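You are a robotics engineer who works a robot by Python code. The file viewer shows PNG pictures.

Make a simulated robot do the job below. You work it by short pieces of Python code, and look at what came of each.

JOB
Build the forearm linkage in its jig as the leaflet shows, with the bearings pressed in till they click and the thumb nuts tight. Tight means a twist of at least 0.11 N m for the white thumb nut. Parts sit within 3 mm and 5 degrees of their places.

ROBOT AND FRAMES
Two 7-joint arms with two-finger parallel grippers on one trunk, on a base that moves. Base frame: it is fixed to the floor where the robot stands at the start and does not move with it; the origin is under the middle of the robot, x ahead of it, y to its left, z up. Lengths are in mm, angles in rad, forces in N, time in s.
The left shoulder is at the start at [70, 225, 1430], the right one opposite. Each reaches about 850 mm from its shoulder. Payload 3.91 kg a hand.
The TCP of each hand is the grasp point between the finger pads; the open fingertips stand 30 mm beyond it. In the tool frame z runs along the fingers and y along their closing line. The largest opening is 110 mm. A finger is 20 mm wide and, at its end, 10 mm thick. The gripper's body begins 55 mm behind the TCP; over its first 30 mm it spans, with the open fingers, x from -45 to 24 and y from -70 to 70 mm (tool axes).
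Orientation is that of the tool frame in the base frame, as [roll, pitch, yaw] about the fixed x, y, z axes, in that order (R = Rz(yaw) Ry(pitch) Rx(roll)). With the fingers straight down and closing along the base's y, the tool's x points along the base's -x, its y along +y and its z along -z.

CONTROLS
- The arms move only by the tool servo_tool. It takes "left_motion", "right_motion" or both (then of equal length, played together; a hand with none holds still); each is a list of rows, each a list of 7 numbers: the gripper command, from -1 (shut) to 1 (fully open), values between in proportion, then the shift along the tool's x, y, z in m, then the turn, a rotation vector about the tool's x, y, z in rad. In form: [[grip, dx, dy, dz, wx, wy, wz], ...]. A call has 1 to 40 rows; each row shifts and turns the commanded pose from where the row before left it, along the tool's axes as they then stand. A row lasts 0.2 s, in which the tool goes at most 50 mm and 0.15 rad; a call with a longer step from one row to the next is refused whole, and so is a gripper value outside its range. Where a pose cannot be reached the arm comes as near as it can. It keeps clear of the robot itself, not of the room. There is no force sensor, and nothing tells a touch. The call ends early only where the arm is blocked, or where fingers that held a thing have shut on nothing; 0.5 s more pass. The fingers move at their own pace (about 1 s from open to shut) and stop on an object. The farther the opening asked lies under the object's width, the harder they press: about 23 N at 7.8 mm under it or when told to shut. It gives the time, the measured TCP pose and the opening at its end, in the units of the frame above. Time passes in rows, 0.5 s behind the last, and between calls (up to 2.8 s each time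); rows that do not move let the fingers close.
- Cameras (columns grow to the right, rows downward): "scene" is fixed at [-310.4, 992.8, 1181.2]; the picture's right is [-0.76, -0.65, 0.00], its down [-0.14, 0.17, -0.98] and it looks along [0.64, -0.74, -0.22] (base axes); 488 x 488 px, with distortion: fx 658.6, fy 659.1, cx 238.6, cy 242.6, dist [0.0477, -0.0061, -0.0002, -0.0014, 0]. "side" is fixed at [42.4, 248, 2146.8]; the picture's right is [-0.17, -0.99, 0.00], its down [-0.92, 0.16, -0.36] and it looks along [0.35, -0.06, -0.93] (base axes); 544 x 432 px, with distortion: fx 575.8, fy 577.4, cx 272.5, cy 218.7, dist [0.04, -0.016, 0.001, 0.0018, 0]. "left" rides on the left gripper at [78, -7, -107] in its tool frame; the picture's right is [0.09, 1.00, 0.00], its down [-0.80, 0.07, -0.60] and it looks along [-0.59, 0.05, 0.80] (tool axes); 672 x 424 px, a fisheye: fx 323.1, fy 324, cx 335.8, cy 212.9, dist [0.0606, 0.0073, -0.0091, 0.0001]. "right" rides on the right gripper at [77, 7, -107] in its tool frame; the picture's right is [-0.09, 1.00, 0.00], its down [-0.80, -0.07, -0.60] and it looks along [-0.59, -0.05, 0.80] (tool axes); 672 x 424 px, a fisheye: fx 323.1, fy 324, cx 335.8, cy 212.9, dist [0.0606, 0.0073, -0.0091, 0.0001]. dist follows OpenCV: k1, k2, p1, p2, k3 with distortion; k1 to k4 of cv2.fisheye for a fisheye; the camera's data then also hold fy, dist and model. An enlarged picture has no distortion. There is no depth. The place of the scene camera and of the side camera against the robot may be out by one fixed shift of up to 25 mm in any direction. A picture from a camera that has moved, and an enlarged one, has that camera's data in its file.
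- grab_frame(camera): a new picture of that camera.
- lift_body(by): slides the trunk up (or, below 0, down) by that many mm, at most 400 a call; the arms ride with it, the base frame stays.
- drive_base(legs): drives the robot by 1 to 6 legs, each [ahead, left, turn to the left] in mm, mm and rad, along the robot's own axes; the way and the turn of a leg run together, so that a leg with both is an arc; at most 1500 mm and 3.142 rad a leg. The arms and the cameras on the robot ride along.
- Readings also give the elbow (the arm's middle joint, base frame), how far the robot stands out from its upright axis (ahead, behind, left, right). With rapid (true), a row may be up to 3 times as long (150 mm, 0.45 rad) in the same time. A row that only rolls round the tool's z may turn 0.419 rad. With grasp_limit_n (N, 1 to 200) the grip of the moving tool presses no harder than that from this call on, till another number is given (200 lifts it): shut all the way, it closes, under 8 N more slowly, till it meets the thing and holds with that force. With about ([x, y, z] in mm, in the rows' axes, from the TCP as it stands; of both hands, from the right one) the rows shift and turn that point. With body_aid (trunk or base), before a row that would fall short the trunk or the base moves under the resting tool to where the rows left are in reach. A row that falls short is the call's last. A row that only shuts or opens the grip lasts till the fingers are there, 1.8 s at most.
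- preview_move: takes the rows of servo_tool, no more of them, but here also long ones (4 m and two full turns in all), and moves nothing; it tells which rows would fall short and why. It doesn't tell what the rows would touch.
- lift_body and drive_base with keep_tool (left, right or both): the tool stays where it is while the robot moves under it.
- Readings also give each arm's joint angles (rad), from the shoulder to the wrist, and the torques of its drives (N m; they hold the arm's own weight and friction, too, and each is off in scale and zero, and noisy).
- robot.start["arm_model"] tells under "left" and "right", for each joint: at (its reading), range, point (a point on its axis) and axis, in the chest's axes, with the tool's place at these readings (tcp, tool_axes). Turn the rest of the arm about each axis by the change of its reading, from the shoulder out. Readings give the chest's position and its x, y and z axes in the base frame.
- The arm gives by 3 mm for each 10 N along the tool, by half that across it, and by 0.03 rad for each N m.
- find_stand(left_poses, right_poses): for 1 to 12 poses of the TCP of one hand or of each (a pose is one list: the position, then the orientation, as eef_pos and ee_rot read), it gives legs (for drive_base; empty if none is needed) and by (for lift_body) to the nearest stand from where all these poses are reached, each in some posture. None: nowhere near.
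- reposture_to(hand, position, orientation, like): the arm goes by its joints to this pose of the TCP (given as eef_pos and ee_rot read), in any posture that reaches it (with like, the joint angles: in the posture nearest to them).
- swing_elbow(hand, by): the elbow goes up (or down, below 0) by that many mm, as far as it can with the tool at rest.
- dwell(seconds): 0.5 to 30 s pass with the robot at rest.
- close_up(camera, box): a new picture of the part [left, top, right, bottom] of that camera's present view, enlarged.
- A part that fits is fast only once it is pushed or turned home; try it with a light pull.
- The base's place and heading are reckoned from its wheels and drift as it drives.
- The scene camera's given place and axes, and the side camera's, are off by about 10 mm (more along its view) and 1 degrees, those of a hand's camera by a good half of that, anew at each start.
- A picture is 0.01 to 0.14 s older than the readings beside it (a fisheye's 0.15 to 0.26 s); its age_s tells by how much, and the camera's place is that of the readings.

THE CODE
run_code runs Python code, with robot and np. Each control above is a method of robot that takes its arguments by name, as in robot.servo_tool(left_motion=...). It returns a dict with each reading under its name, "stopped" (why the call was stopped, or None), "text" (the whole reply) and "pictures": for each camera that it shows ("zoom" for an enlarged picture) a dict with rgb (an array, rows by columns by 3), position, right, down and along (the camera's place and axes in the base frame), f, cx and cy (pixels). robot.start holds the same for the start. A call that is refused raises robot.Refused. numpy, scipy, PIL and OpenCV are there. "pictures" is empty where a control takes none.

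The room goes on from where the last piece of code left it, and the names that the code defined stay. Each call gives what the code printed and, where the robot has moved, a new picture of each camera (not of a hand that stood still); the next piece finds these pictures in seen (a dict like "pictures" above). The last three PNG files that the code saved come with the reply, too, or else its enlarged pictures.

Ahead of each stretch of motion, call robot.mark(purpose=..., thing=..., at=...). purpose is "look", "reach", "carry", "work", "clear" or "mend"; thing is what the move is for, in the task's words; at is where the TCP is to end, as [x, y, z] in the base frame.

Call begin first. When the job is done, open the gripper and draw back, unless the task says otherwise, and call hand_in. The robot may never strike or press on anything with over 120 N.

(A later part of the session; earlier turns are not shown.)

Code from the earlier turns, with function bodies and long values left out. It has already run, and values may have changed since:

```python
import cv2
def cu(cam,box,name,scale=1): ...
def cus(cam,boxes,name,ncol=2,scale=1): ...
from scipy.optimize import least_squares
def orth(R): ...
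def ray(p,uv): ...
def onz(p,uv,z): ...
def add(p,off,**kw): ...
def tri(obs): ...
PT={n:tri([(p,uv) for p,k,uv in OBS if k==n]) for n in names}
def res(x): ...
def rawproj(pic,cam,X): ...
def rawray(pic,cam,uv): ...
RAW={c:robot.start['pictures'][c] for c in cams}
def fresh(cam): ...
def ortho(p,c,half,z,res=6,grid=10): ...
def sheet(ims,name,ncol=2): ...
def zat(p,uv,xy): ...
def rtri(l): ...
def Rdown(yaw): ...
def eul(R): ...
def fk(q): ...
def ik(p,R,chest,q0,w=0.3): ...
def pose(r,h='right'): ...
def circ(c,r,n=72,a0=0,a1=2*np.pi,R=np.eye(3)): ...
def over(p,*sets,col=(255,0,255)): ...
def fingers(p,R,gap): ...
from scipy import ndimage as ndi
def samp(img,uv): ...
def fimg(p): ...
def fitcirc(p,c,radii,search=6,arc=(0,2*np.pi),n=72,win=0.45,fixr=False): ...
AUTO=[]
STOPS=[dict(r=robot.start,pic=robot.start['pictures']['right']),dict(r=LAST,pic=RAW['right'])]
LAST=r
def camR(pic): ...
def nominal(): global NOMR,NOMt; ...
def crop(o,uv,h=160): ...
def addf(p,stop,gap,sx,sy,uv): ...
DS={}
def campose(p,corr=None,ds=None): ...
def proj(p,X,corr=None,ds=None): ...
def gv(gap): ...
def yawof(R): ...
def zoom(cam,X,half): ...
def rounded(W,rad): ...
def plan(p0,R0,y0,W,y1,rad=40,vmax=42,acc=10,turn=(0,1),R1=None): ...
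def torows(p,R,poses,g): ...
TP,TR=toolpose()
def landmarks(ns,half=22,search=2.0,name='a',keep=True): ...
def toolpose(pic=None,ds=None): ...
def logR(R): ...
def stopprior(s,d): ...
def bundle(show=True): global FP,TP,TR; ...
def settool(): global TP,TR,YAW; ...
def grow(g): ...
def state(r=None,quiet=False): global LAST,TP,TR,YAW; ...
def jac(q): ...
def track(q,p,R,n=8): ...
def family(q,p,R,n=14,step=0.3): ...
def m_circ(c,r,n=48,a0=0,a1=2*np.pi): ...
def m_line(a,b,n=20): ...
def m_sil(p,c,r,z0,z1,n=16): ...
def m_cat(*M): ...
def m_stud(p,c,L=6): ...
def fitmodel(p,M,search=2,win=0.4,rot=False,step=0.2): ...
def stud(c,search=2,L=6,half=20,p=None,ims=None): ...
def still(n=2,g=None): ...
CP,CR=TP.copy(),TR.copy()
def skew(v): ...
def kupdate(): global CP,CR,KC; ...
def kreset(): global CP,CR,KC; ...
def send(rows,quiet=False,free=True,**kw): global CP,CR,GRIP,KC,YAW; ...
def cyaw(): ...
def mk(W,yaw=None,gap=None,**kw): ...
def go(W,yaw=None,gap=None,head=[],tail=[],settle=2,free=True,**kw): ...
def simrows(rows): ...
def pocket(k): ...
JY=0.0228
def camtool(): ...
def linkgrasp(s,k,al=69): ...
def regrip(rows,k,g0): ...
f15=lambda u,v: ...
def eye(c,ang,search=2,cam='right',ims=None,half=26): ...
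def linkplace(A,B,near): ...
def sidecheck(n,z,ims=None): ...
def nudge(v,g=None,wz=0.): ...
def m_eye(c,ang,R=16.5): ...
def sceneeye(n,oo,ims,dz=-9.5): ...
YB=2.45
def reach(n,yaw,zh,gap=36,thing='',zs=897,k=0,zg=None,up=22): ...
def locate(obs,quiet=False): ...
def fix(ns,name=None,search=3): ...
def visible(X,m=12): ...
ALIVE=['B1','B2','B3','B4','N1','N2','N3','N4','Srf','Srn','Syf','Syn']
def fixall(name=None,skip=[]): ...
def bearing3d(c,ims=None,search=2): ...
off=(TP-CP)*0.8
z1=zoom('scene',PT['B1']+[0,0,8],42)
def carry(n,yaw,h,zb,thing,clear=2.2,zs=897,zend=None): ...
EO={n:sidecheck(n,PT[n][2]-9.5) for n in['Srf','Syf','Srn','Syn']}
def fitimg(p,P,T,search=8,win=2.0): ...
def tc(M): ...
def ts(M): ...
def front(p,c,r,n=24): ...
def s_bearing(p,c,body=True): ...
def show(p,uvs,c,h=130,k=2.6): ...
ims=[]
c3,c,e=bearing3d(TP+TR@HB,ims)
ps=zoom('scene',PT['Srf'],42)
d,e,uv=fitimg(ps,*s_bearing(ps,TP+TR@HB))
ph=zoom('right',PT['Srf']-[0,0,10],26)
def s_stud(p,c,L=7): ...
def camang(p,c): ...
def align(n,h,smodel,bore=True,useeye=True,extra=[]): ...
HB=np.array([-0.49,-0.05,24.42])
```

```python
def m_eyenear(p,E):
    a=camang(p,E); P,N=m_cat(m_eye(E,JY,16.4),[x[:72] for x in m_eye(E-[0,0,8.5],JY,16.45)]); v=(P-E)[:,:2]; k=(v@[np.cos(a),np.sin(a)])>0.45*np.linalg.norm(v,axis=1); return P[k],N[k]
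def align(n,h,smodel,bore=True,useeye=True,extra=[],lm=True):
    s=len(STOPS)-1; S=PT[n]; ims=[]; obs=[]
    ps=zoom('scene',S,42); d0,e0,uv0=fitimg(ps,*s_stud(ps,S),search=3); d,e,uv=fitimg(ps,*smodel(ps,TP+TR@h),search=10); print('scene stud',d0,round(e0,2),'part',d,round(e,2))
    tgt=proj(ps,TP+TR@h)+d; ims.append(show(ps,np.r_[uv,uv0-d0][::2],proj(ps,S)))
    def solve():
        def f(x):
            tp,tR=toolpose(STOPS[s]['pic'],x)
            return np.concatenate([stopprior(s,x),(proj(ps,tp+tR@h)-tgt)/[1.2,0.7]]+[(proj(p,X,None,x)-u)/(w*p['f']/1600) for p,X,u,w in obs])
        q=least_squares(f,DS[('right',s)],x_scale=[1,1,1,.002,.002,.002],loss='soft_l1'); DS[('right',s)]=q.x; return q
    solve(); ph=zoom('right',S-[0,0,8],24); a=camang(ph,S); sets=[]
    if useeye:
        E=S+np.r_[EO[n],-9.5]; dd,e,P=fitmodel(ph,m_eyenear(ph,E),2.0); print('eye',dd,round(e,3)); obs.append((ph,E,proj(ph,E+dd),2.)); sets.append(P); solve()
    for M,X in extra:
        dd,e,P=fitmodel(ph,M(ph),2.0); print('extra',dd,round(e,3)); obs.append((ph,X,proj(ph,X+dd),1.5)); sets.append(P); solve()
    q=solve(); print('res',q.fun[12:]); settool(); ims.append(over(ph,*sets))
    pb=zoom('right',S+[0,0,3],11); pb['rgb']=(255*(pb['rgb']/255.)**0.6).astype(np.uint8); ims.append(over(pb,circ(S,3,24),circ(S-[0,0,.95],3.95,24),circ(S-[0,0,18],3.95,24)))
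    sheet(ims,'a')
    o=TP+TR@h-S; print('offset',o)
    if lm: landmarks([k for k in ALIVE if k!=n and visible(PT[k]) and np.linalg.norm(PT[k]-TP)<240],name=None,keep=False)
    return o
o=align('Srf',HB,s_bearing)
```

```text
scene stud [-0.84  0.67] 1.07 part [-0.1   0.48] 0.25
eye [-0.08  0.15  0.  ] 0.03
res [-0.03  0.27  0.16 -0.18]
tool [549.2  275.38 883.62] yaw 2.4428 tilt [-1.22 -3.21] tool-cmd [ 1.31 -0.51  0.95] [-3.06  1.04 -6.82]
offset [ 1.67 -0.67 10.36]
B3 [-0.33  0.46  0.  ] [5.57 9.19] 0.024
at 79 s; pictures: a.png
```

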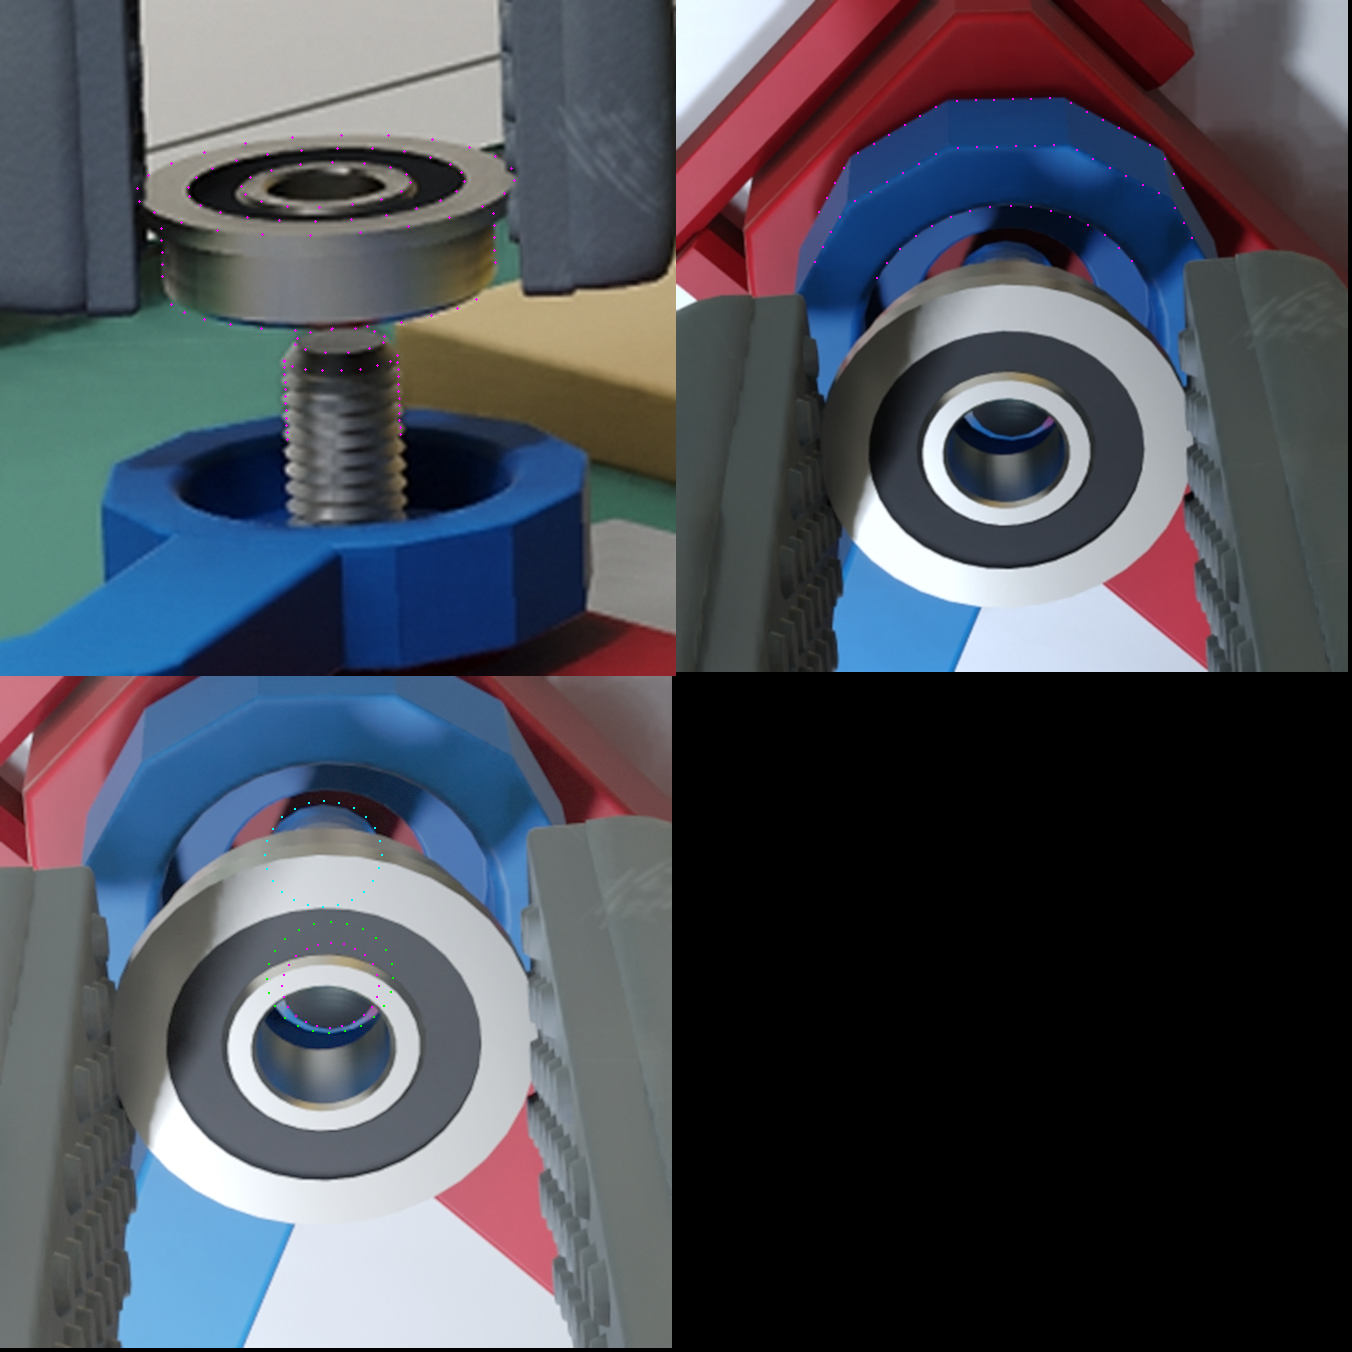

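```python
r=send(nudge(np.r_[-o[:2]*0.6,-1.2])+nudge(np.r_[-o[:2]*0.35,-1.3])+still(2),free=False)
o=align('Srf',HB,s_bearing)
```

```text
#34 t=80.3 stopped=None tool [547.05 275.87 880.48] yaw 2.4436 tilt(mrad) [-0.95 -3.39] gap 23.9
   q [ 1.36  0.37 -1.85  1.36 -1.18 -0.12  0.12] tau [16.81 -0.98 10.05  0.36 -0.19  0.07  0.01] chest z 1320.9
   tool-cmd [ 0.74 -0.65  0.31] [-3.24  0.77 -6.  ] rows 4 dt 0.9 elbow [401.0, 55.3, 1257.7]
scene stud [-0.11  2.93] 0.75 part [ 0.71 -0.37] 0.24
eye [0.18 0.03 0.  ] 0.038
res [0.33 0.03 0.39 0.08]
tool [546.85 275.79 880.56] yaw 2.4439 tilt [-1.14 -3.51] tool-cmd [ 0.55 -0.73  0.39] [-3.36  0.96 -5.71]
offset [-0.68 -0.27  7.31]
B3 [-0.22  0.24  0.  ] [5.58 9.2 ] 0.021
at 80 s; pictures: scene, right, side, a.png
```

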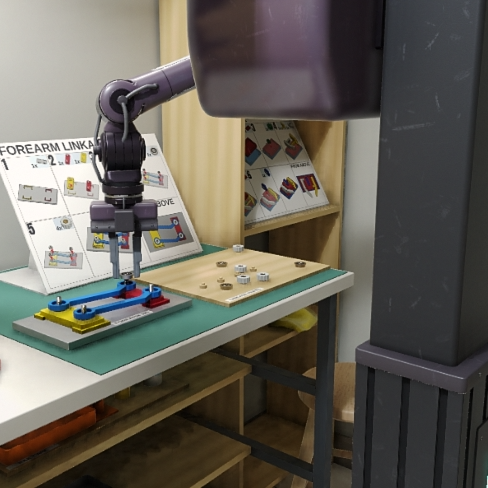

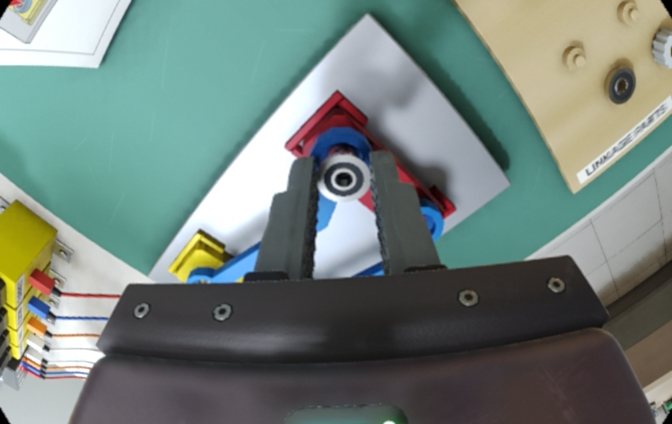

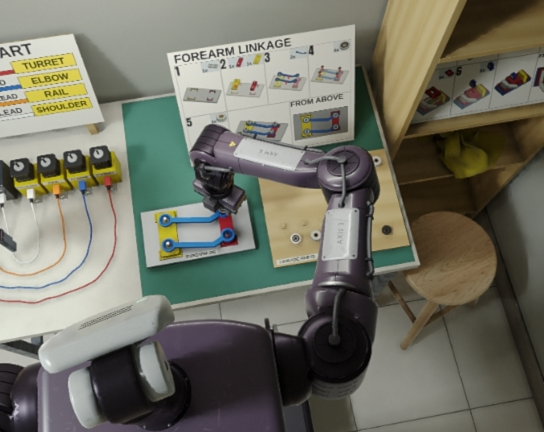

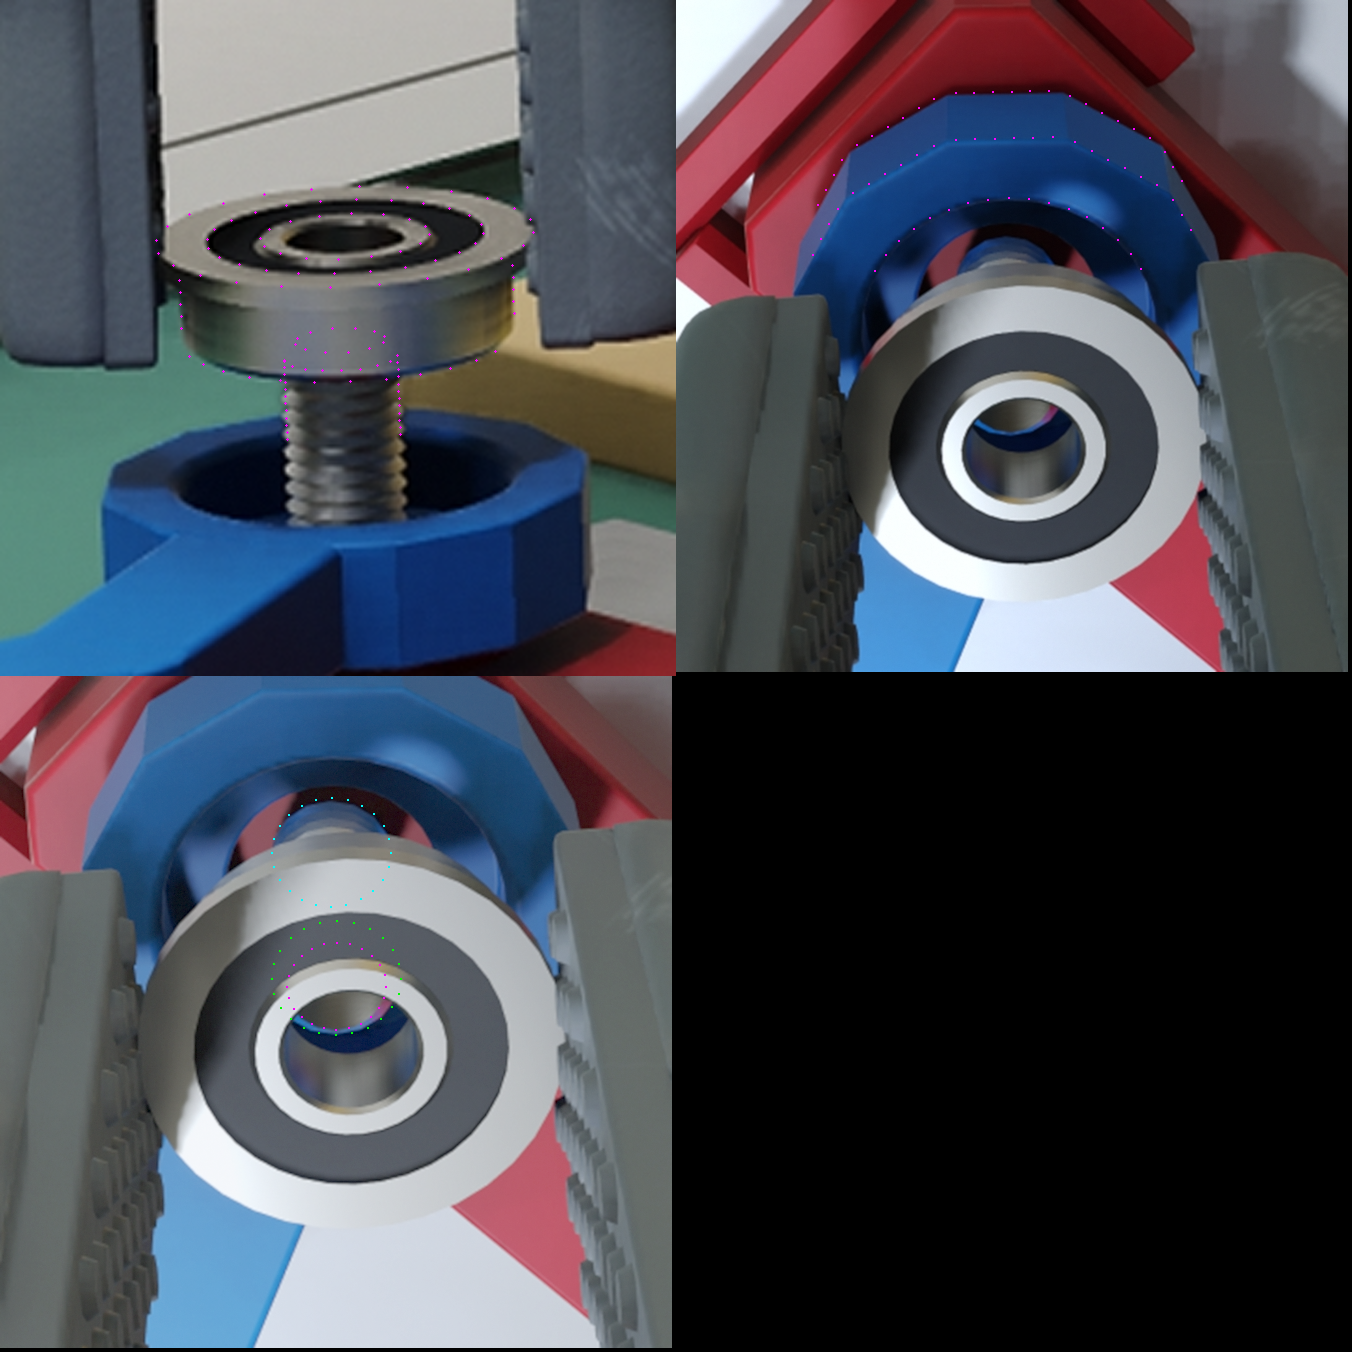

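```python
r=send(nudge([0.55,0.15,-0.8])+nudge([0.1,0,-1.2])+nudge([0,0,-2.2])+nudge([0,0,-3])+nudge([0,0,-2.2])+nudge([0,0,-1.1])+nudge([0,0,-0.8])+still(2),free=False)
def look(n,name='a'):
    ims=[];c3,c,e=bearing3d(TP+TR@HB,ims); print('in hand',(c3-TP)@TR,(c-TP)@TR,e)
    ps=zoom('scene',PT[n],42); d,e,uv=fitimg(ps,*s_bearing(ps,TP+TR@HB,False),search=12); print('scene',d,e,'top-stud',zat(ps,proj(ps,TP+TR@HB)+d,PT[n])-PT[n]); ims.append(show(ps,uv[::3],proj(ps,PT[n]-[0,0,5])))
    sheet(ims,name)
look('Srf')
```

```text
#35 t=82.2 stopped=None tool [548.11 277.51 869.64] yaw 2.4422 tilt(mrad) [-1.33 -3.51] gap 23.9
   q [ 1.34  0.36 -1.86  1.33 -1.17 -0.13  0.11] tau [16.94 -0.8   9.81  0.6  -0.16  0.02  0.02] chest z 1320.9
   tool-cmd [1.16 0.83 0.77] [-3.36  1.15 -7.38] rows 9 dt 1.9 elbow [399.7, 58.2, 1249.1]
in hand [-0.54 -0.05 24.51] [-0.49 -0.05 24.42] 0.022510795790765314
scene [ 7.13 -3.44] 0.24860937321390347 top-stud [ 0.15  0.18 -3.19]
at 82 s; pictures: scene, right, side, a.png
```

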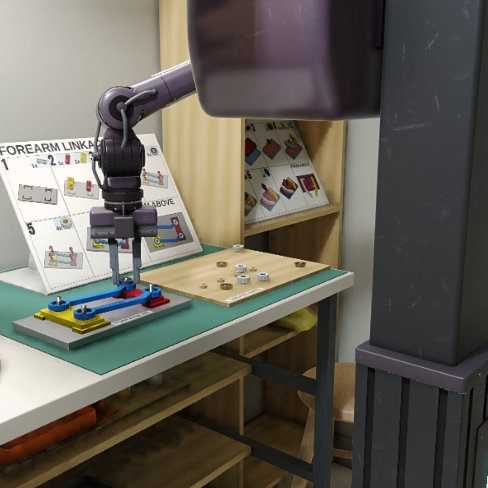

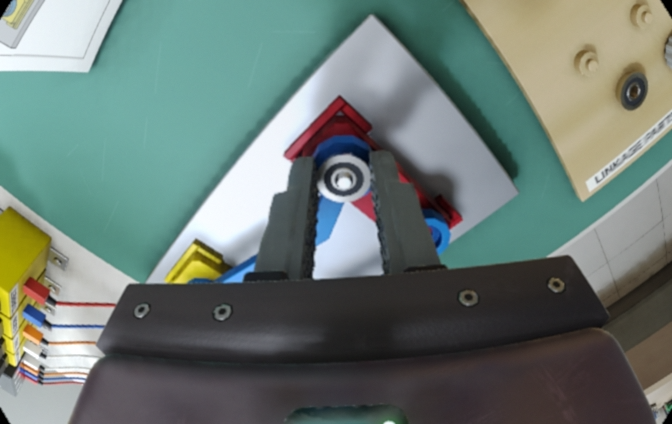

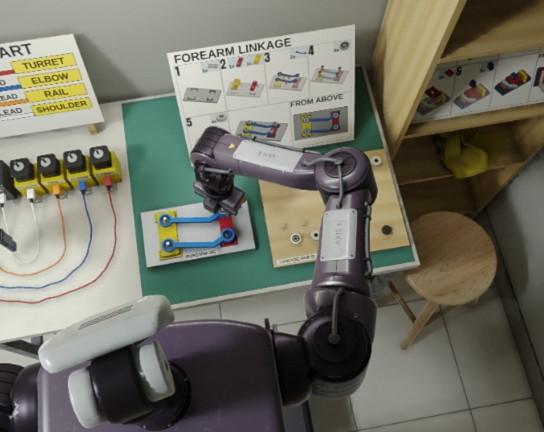

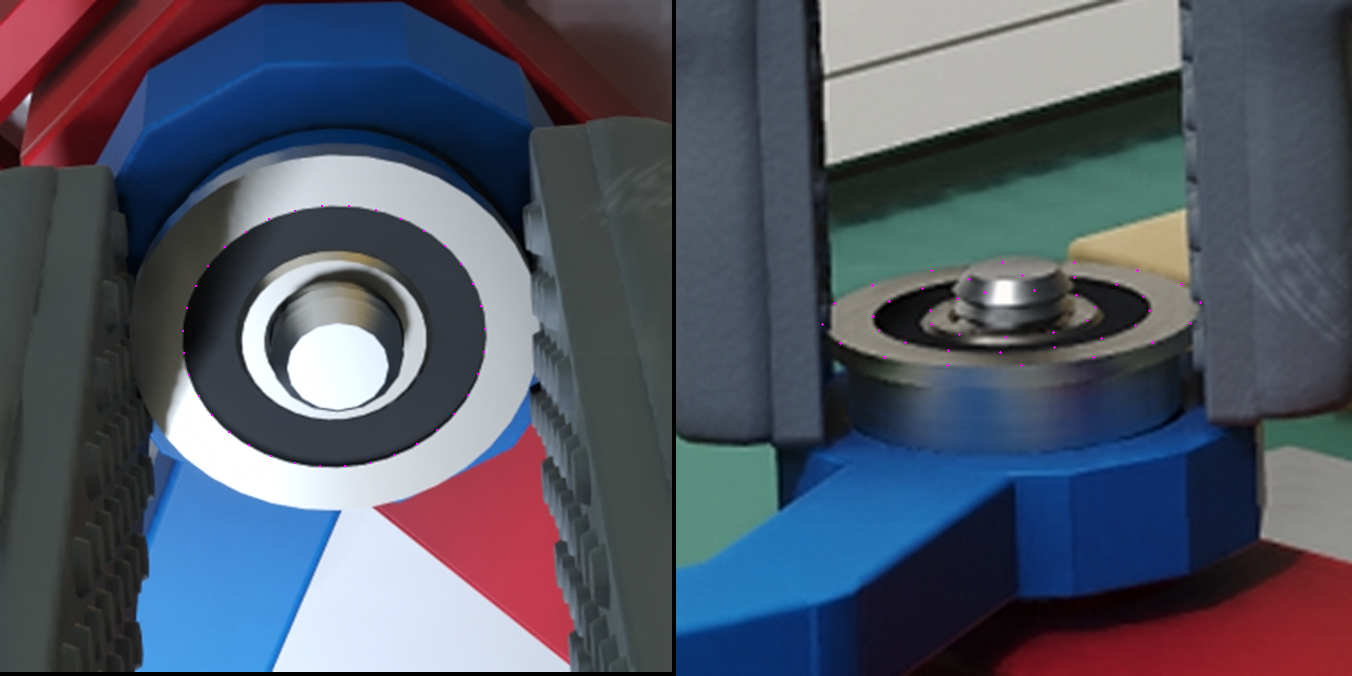

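```python
r=send(nudge([0,0,-1.0])+still(1)+grow(gv(30)),free=False)
def seat(n,ims,guess=-6):
    ps=zoom('scene',PT[n]-[0,0,4],42); c=PT[n]+[0,0,guess]; d,e,uv=fitimg(ps,*s_bearing(ps,c,False),search=20); h=zat(ps,proj(ps,c)+d,PT[n])-PT[n]; print(n,'bearing top - stud top',h,round(e,2))
    ims.append(show(ps,uv[::4],proj(ps,PT[n]-[0,0,6]))); return h[2]
ims=[]; h=seat('Srf',ims); ims.append(zoom('right',PT['Srf']-[0,0,6],24)); sheet(ims,'a')
_=sidecheck('Syf',PT['Syf'][2]-9.5)
```

```text
#36 t=83.5 stopped=None tool [545.97 276.56 870.21] yaw 2.4522 tilt(mrad) [ 0.14 -2.99] gap 29.6
   q [ 1.34  0.36 -1.86  1.33 -1.16 -0.13  0.1 ] tau [15.32 -1.46  9.22 -0.03 -0.02  0.06  0.02] chest z 1321.0
   tool-cmd [-0.99 -0.12  2.34] [-2.84 -0.3   2.65] rows 3 dt 1.3 elbow [400.8, 55.1, 1250.4]
Srf bearing top - stud top [-0.18 -0.21 -6.49] 0.15
Syf stud [0.18 0.08] eye-stud [ 0.58 -0.36] 0.035 0.145
at 84 s; pictures: scene, right, side, a.png
```

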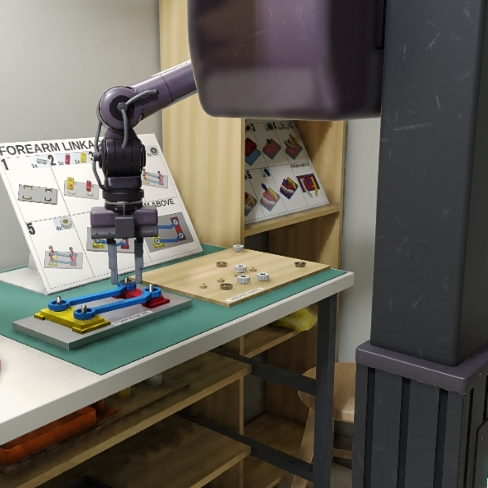

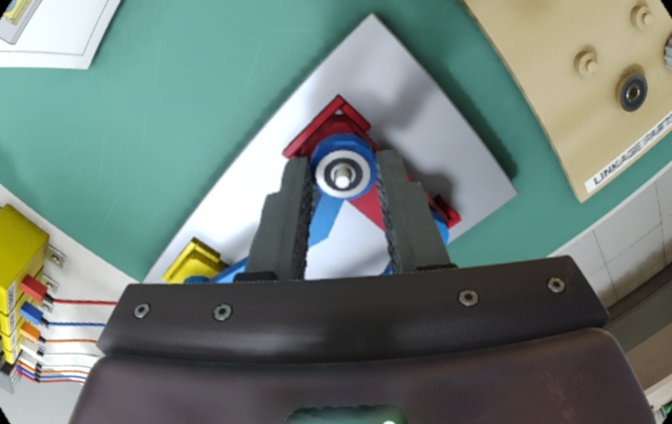

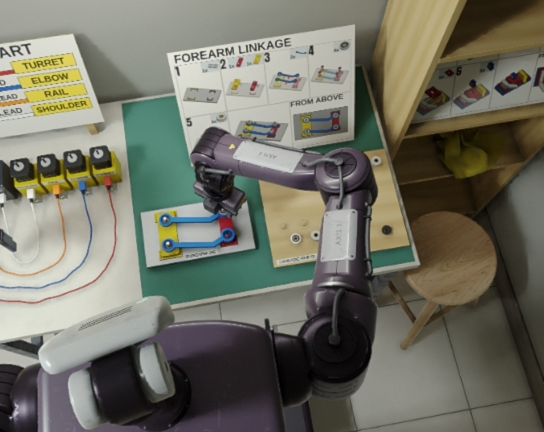

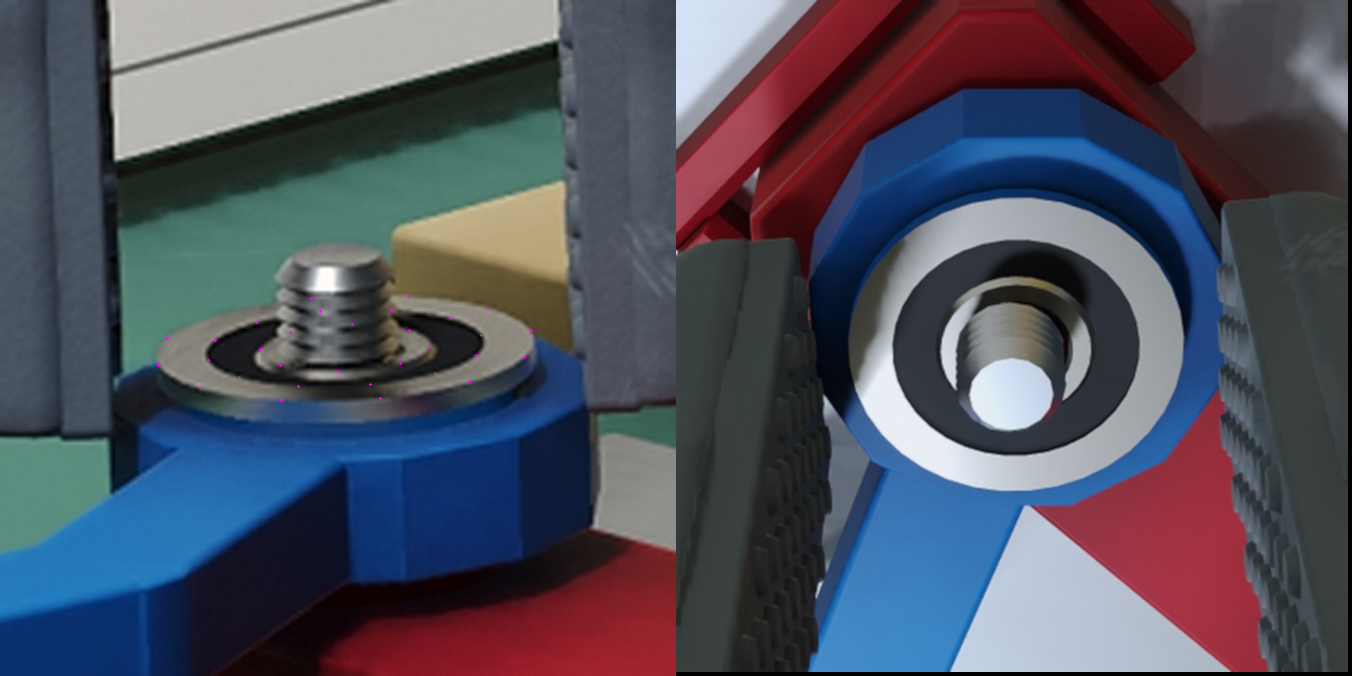

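```python
S=PT['Srf']
robot.mark(purpose='work',thing='first bearing',at=[S[0],S[1],S[2]+22])
d=np.r_[S[:2]-CP[:2],0]
r=send(nudge(d*.5+[0,0,4])+nudge(d*.5+[0,0,3.5])+grow(gv(13)),free=False)
dz=CP[2]-(S[2]+22-9); print(dz)
r=send(nudge([0,0,-dz/7])*7+still(1),free=False)
ims=[]; ps=zoom('scene',S-[0,0,4],42); ims.append(show(ps,proj(ps,circ(S-[0,0,8],12.5,36)),proj(ps,S-[0,0,6]))); ims.append(zoom('right',S-[0,0,6],24)); sheet(ims,'a')
```

```text
#37 t=84.9 stopped=None tool [546.7  276.74 876.26] yaw 2.4525 tilt(mrad) [-0.88 -4.05] gap 12.8
   q [ 1.35  0.36 -1.85  1.35 -1.18 -0.13  0.11] tau [17.14 -0.77 10.02  0.42 -0.22  0.03 -0.02] chest z 1321.1
   tool-cmd [-0.46  0.41  0.89] [-3.9   0.72  2.95] rows 3 dt 1.4 elbow [401.2, 53.3, 1258.7]
13.537581374075671
#38 t=86.6 stopped=None tool [547.78 276.15 871.43] yaw 2.4533 tilt(mrad) [ 0.89 -3.42] gap 12.9
   q [ 1.34  0.35 -1.85  1.32 -1.17 -0.12  0.09] tau [ 9.74 -0.74  4.97 -1.05  0.53 -0.3  -0.02] chest z 1321.3
   tool-cmd [ 0.62 -0.17  9.6 ] [-3.27 -1.05  3.74] rows 8 dt 1.7 elbow [398.4, 57.1, 1248.7]
at 87 s; pictures: scene, right, side, a.png
```

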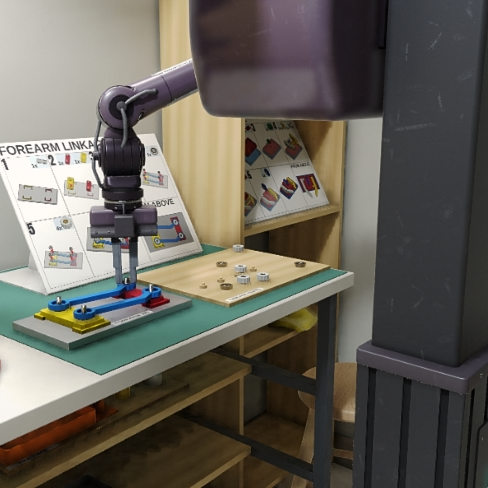

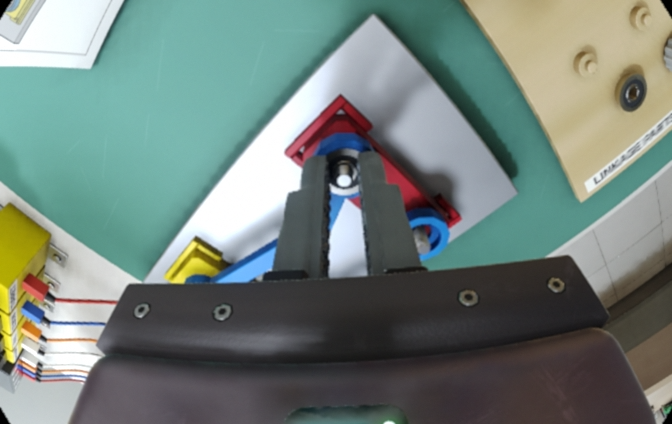

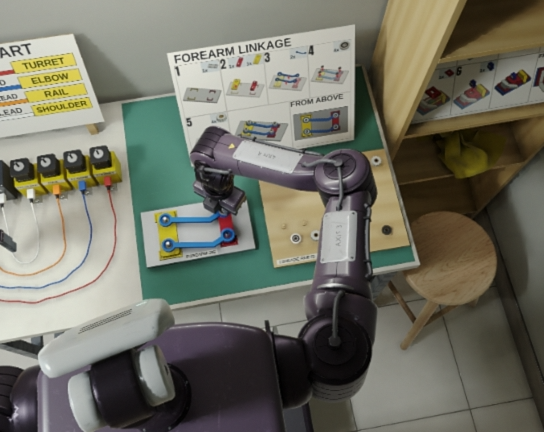

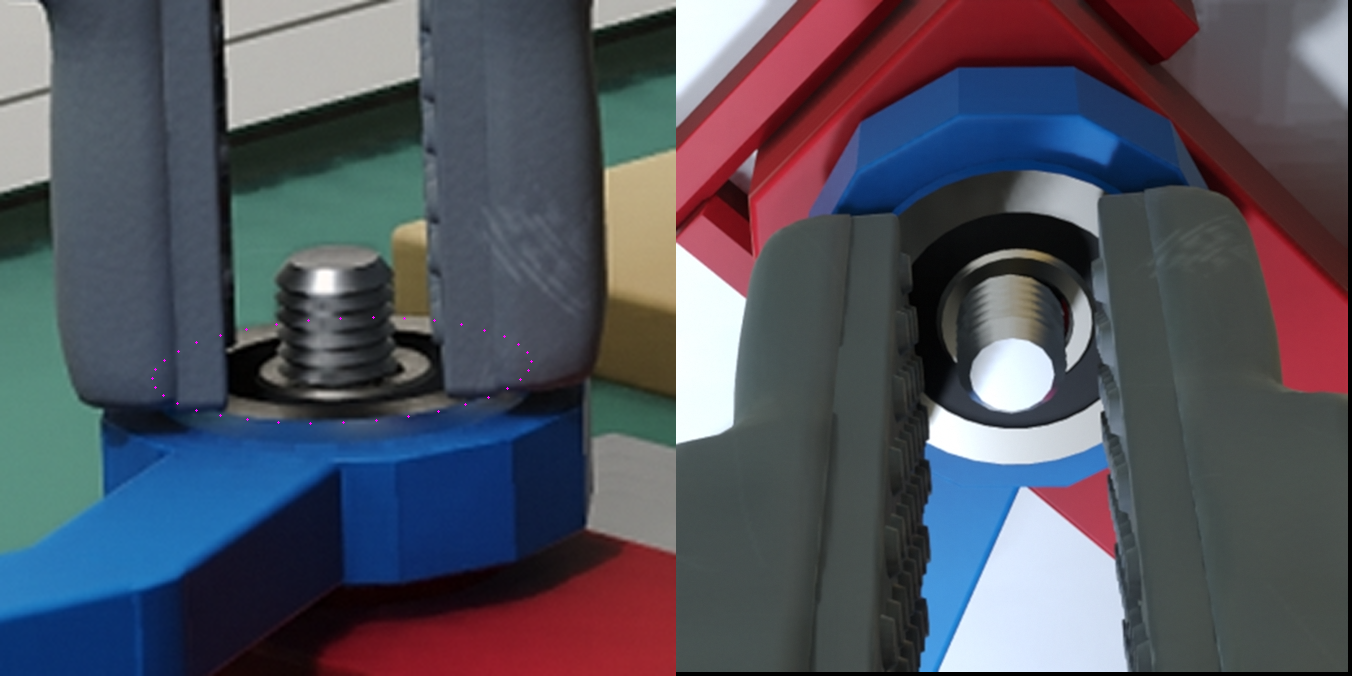

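```python
def s_mid(p,c):
    P,T=s_bearing(p,c,False); a=camang(p,c); k=np.abs((P-c)[:,:2]@[-np.sin(a),np.cos(a)])<6; return P[k],T[k]
def seat2(n,ims):
    S=PT[n]; ps=zoom('scene',S-[0,0,4],42); c=S+[0,0,-7.8]; d,e,uv=fitimg(ps,*s_mid(ps,c),search=5); print(n,zat(ps,proj(ps,c)+d,S)-S,e); ims.append(show(ps,uv[::3],proj(ps,S-[0,0,6])))
ims=[]; seat2('Srf',ims)
r=send(nudge([0,0,-2])*3+still(1),free=False)
seat2('Srf',ims); sheet(ims,'a')
```

```text
Srf [-0.13 -0.15 -7.83] 0.26985177590396664
#39 t=87.5 stopped=None tool [548.02 276.32 871.32] yaw 2.4545 tilt(mrad) [ 2.29 -4.4 ] gap 12.9
   q [ 1.34  0.35 -1.85  1.31 -1.17 -0.12  0.08] tau [ 4.   -1.04  2.23 -1.4   1.58 -0.41 -0.02] chest z 1320.5
   tool-cmd [ 0.86 -0.01 15.48] [-4.25 -2.45  4.9 ] rows 4 dt 0.9 elbow [399.7, 61.0, 1251.0]
Srf [ 0.01  0.01 -7.89] 0.3126794729544557
at 88 s; pictures: scene, side, a.png
```

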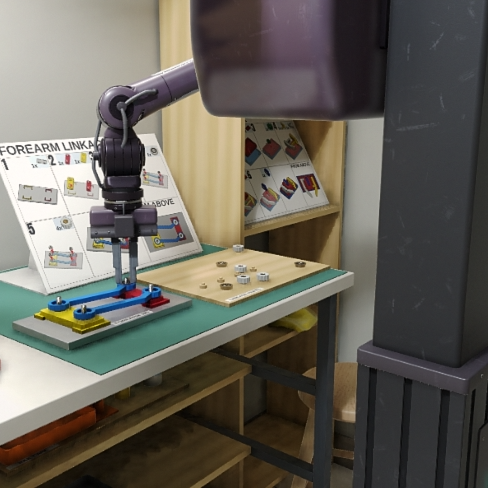

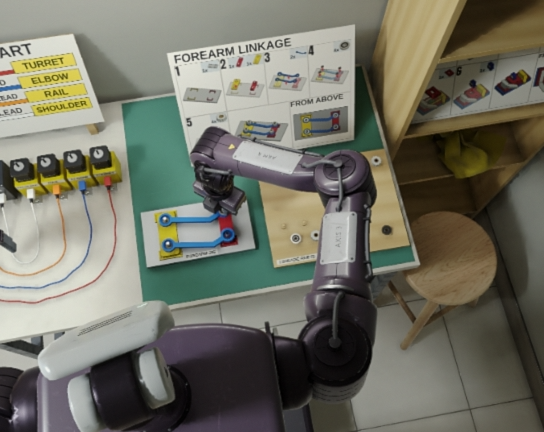

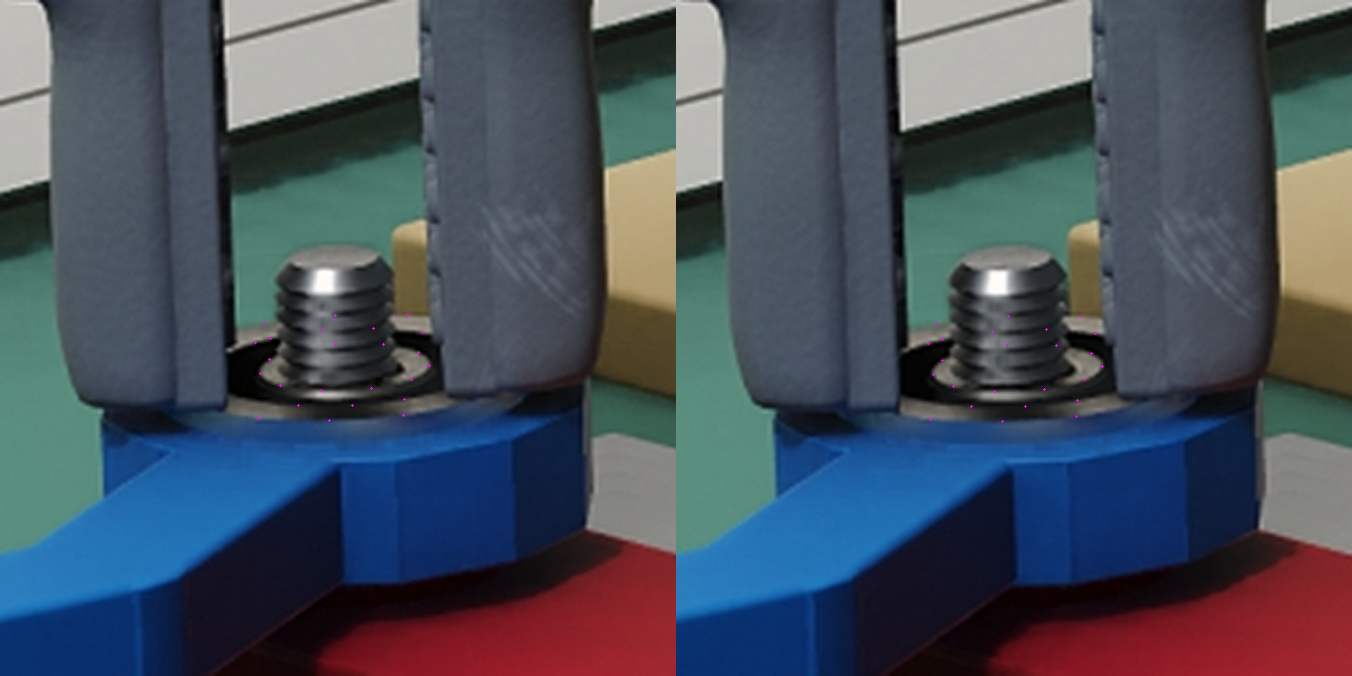

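```python
up=S[2]+23.5-CP[2]
r=send(nudge([0,0,up/3])*3+grow(gv(29)),free=False)
ims=[]; h=seat('Srf',ims,-8)
r=send(nudge([0,0,S[2]+20.0-CP[2]])+still(1)+grow(-1),free=False,grasp_limit_n=10)
h=seat('Srf',ims,-8)
print(LAST['right_finger_gap'])
if LAST['right_finger_gap']>22:
    r=send(nudge([0,0,1.6])*2+still(1),free=False); h=seat('Srf',ims,-6)
sheet(ims,'a')
```

```text
#40 t=88.8 stopped=None tool [547.53 276.05 874.05] yaw 2.4455 tilt(mrad) [-2.11 -3.84] gap 28.9
   q [ 1.35  0.36 -1.85  1.34 -1.18 -0.13  0.11] tau [16.88 -1.27  9.89 -0.24 -0.16  0.05 -0.09] chest z 1319.9
   tool-cmd [ 0.37 -0.28  1.72] [-3.69  1.94 -4.08] rows 4 dt 1.3 elbow [398.2, 53.9, 1252.5]
Srf bearing top - stud top [ 0.03  0.03 -7.6 ] 0.23
#41 t=90.4 stopped=None tool [546.91 276.15 869.84] yaw 2.4445 tilt(mrad) [ 0.74 -3.31] gap 24.0
   q [ 1.34  0.36 -1.85  1.33 -1.17 -0.13  0.11] tau [16.27 -1.37  9.59  0.19 -0.33  0.05  0.01] chest z 1320.0
   tool-cmd [-0.25 -0.17  1.01] [-3.16 -0.92 -5.05] rows 3 dt 1.6 elbow [400.4, 56.3, 1250.4]
Srf bearing top - stud top [-0.11 -0.13 -7.63] 0.24
24.0
#42 t=91.2 stopped=None tool [547.15 276.87 872.78] yaw 2.4450 tilt(mrad) [-0.16 -2.73] gap 24.0
   q [ 1.34  0.36 -1.84  1.34 -1.18 -0.13  0.11] tau [17.28 -1.59 10.    0.25 -0.29  0.17 -0.09] chest z 1320.0
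   tool-cmd [-0.01  0.55  0.75] [-2.57 -0.01 -4.63] rows 3 dt 0.8 elbow [399.6, 54.0, 1249.7]
Srf bearing top - stud top [ 0.05  0.05 -5.72] 0.7
at 91 s; pictures: scene, right, side, a.png
```

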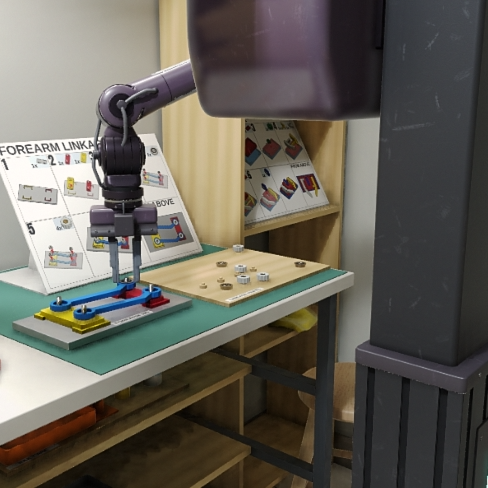

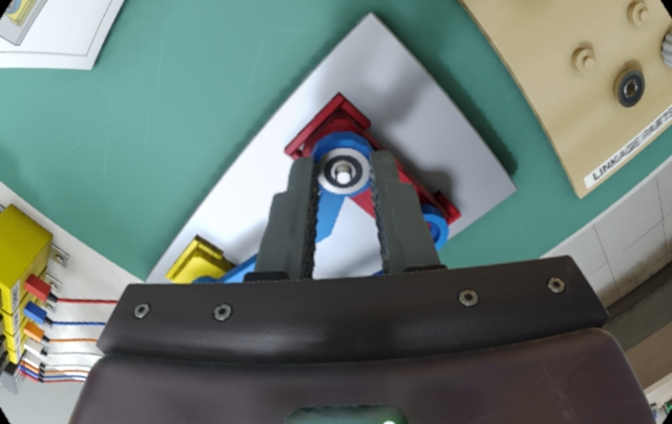

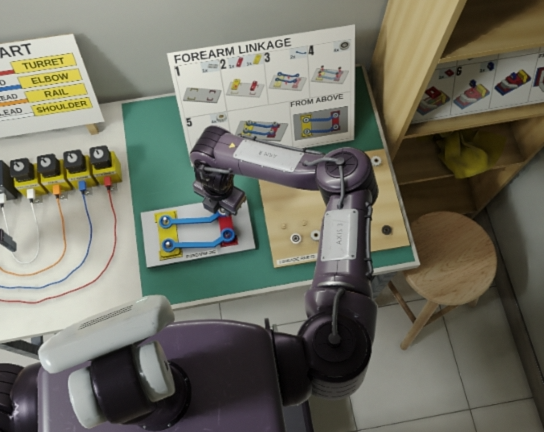

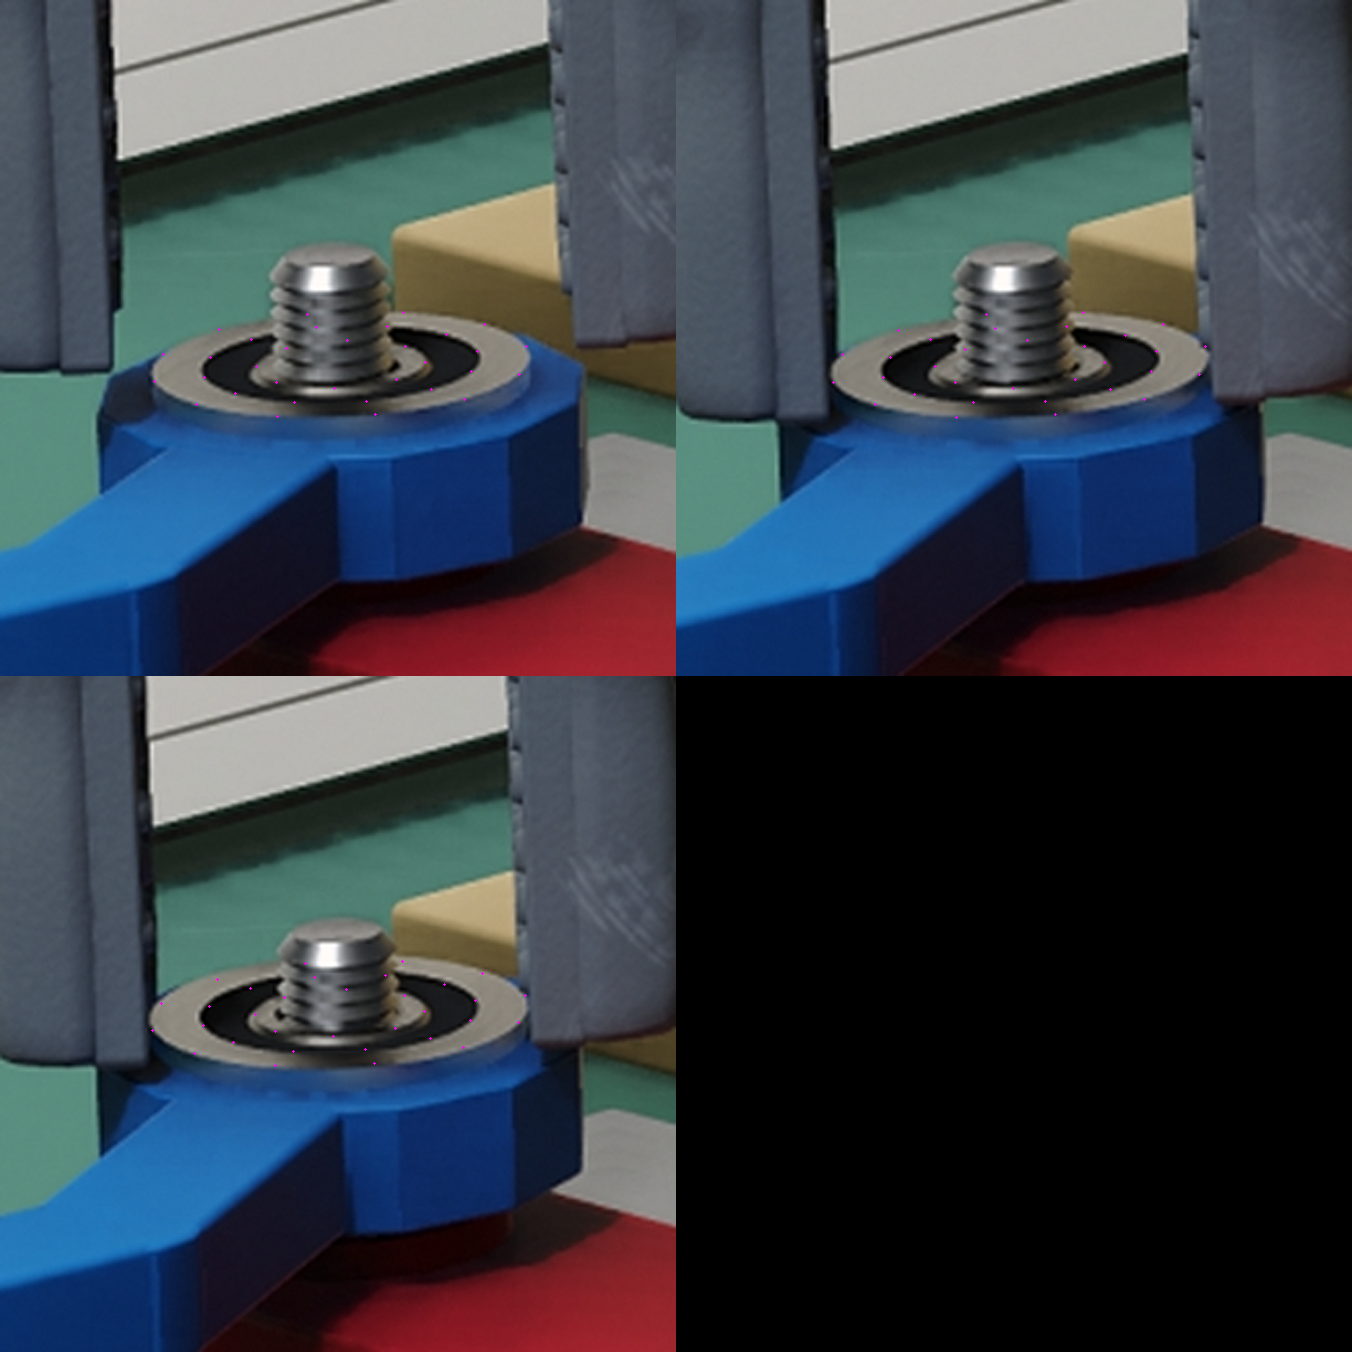

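```python
robot.mark(purpose='clear',thing='first bearing',at=list(CP-[0,0,3.2]))
r=send(nudge([0,0,-1.7])*2+grow(gv(36)),free=False,quiet=True)
def grabB(n,thing):
    global HB
    r=reach(n,YB,858,thing=thing,zg=PT[n][2]+25.5); _=fixall()
    off=(TP-CP)*0.6
    r=go([PT[n]+[0,0,25.6]-off],YB,tail=grow(-1),vmax=10,acc=5,free=False)
    ALIVE.remove(n); ims=[]; c3,c,e=bearing3d(PT[n],ims); print('in hand',(c3-TP)@TR,(c-TP)@TR,e); HB=(c3-TP)@TR
    assert 22.5<LAST['right_finger_gap']<25.5 and e<0.05 and 23<HB[2]<27.5
def hoverB(n,thing):
    global HB
    r=carry(n,YB,HB,7,thing,clear=2.0)
    c3,c,e=bearing3d(TP+TR@HB); print('in hand',(c3-TP)@TR,(c-TP)@TR,e); HB=((c3+c)/2-TP)@TR
    return align(n,HB,s_bearing)
def restud(n):
    p=zoom('side',PT[n]-[0,0,6],50); c,rr,e=fitcirc(p,PT[n],[3.0],search=1.5); d=(c-PT[n])[:2]-SO[n]; print(n,'moved',d,round(e,3))
    if e<0.06 and np.linalg.norm(d)<1: PT[n]=PT[n]+np.r_[d,0]
SO={'Srf':np.array([.17,-.08]),'Syf':np.array([.19,.05]),'Srn':np.array([-.06,-.13]),'Syn':np.array([.11,.05])}
grabB('B2','second bearing')
for n in SO: restud(n)
for n in ['Syf','Srn','Syn']: EO[n]=sidecheck(n,PT[n][2]-9.5)
ims=[];h=seat('Srf',ims,-8); sheet(ims,'b')
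o=hoverB('Syf','second bearing')
```

```text
sim end [ 1.37  0.84 -1.95  1.21 -1.03  0.05 -0.46] margin [1.53 0.76 0.61 1.07 0.26 1.88 2.54]
#44 t=95.6 stopped=None tool [567.02   2.83 860.2 ] yaw 2.4511 tilt(mrad) [-1.24 -3.08] gap 35.9
   q [ 1.38  0.85 -1.96  1.23 -1.03  0.04 -0.46] tau [15.37  0.39  9.08 -1.16 -0.27 -0.02  0.09] chest z 1321.9
   tool-cmd [-1.55 -0.46  2.2 ] [-3.08  1.24  1.05] rows 13 dt 3.3 elbow [328.9, -68.7, 1274.8]
B2 [-0.22  0.84  0.  ] [5.59 9.18] 0.005
B4 [-0.39  0.86  0.  ] [5.57 9.19] 0.022
res [ 0.05  0.08  0.12 -0.41]
tool [567.21   2.04 860.1 ] yaw 2.4515 tilt [-1.18 -3.32] tool-cmd [-0.69 -1.07  1.12] [-2.43  1.05  1.98]
#45 t=97.4 stopped=None tool [568.5    4.86 840.82] yaw 2.4521 tilt(mrad) [-2.01 -2.96] gap 23.8
   q [ 1.33  0.81 -1.96  1.17 -0.99  0.05 -0.47] tau [15.91  1.1   8.55 -0.89 -0.19  0.    0.02] chest z 1321.9
   tool-cmd [-0.49  0.93 -0.66] [-2.95  2.01  2.14] rows 5 dt 1.8 elbow [335.0, -62.4, 1263.9]
in hand [ 0.8  -0.04 24.62] [ 1.   -0.03 24.27] 0.006264060267456628
Srf moved [0.75 0.75] 0.028
Syf moved [-0.16  0.08] 0.044
Srn moved [0.72 0.61] 0.039
Syn moved [-0.21  0.02] 0.033
Syf stud [0.18 0.06] eye-stud [-2.48  0.74] 0.051 0.162
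Srn stud [-0.06 -0.12] eye-stud [-0.8  -0.26] 0.036 0.129
Syn stud [0.12 0.05] eye-stud [-0.69  0.21] 0.035 0.151
Srf bearing top - stud top [ 0.98  1.18 -7.48] 0.13
sim end [ 1.32 -0.06 -1.83  1.01 -1.24 -0.08  0.2 ] margin [1.53 0.34 0.61 0.97 0.2  1.9  2.53]
#46 t=101.7 stopped=None tool [544.78 417.09 883.2 ] yaw 2.4517 tilt(mrad) [2.01 0.14] gap 23.8
   q [ 1.32 -0.05 -1.82  1.02 -1.24 -0.09  0.2 ] tau [17.66 -2.19  9.17  0.29 -0.13  0.08 -0.02] chest z 1319.6
   tool-cmd [1.33 0.71 0.76] [ 0.14 -2.01  1.7 ] rows 18 dt 4.3 elbow [408.5, 177.3, 1244.7]
in hand [ 0.88 -0.04 24.47] [ 0.79 -0.04 24.62] 0.004497834519469279
scene stud [0.66 2.34] 0.94 part [2.03 1.66] 0.37
eye [-0.36 -1.01  0.  ] 0.064
res [-2.08 -0.08 -3.34  0.57]
tool [544.52 417.37 883.04] yaw 2.4516 tilt [1.97 0.28] tool-cmd [0.58 0.77 0.32] [ 0.04 -1.83  2.04]
offset [1.15 0.98 9.67]
Srn [-0.69 -0.51  0.  ] [2.94] 0.023
at 102 s; pictures: scene, right, side, b.png, a.png
```

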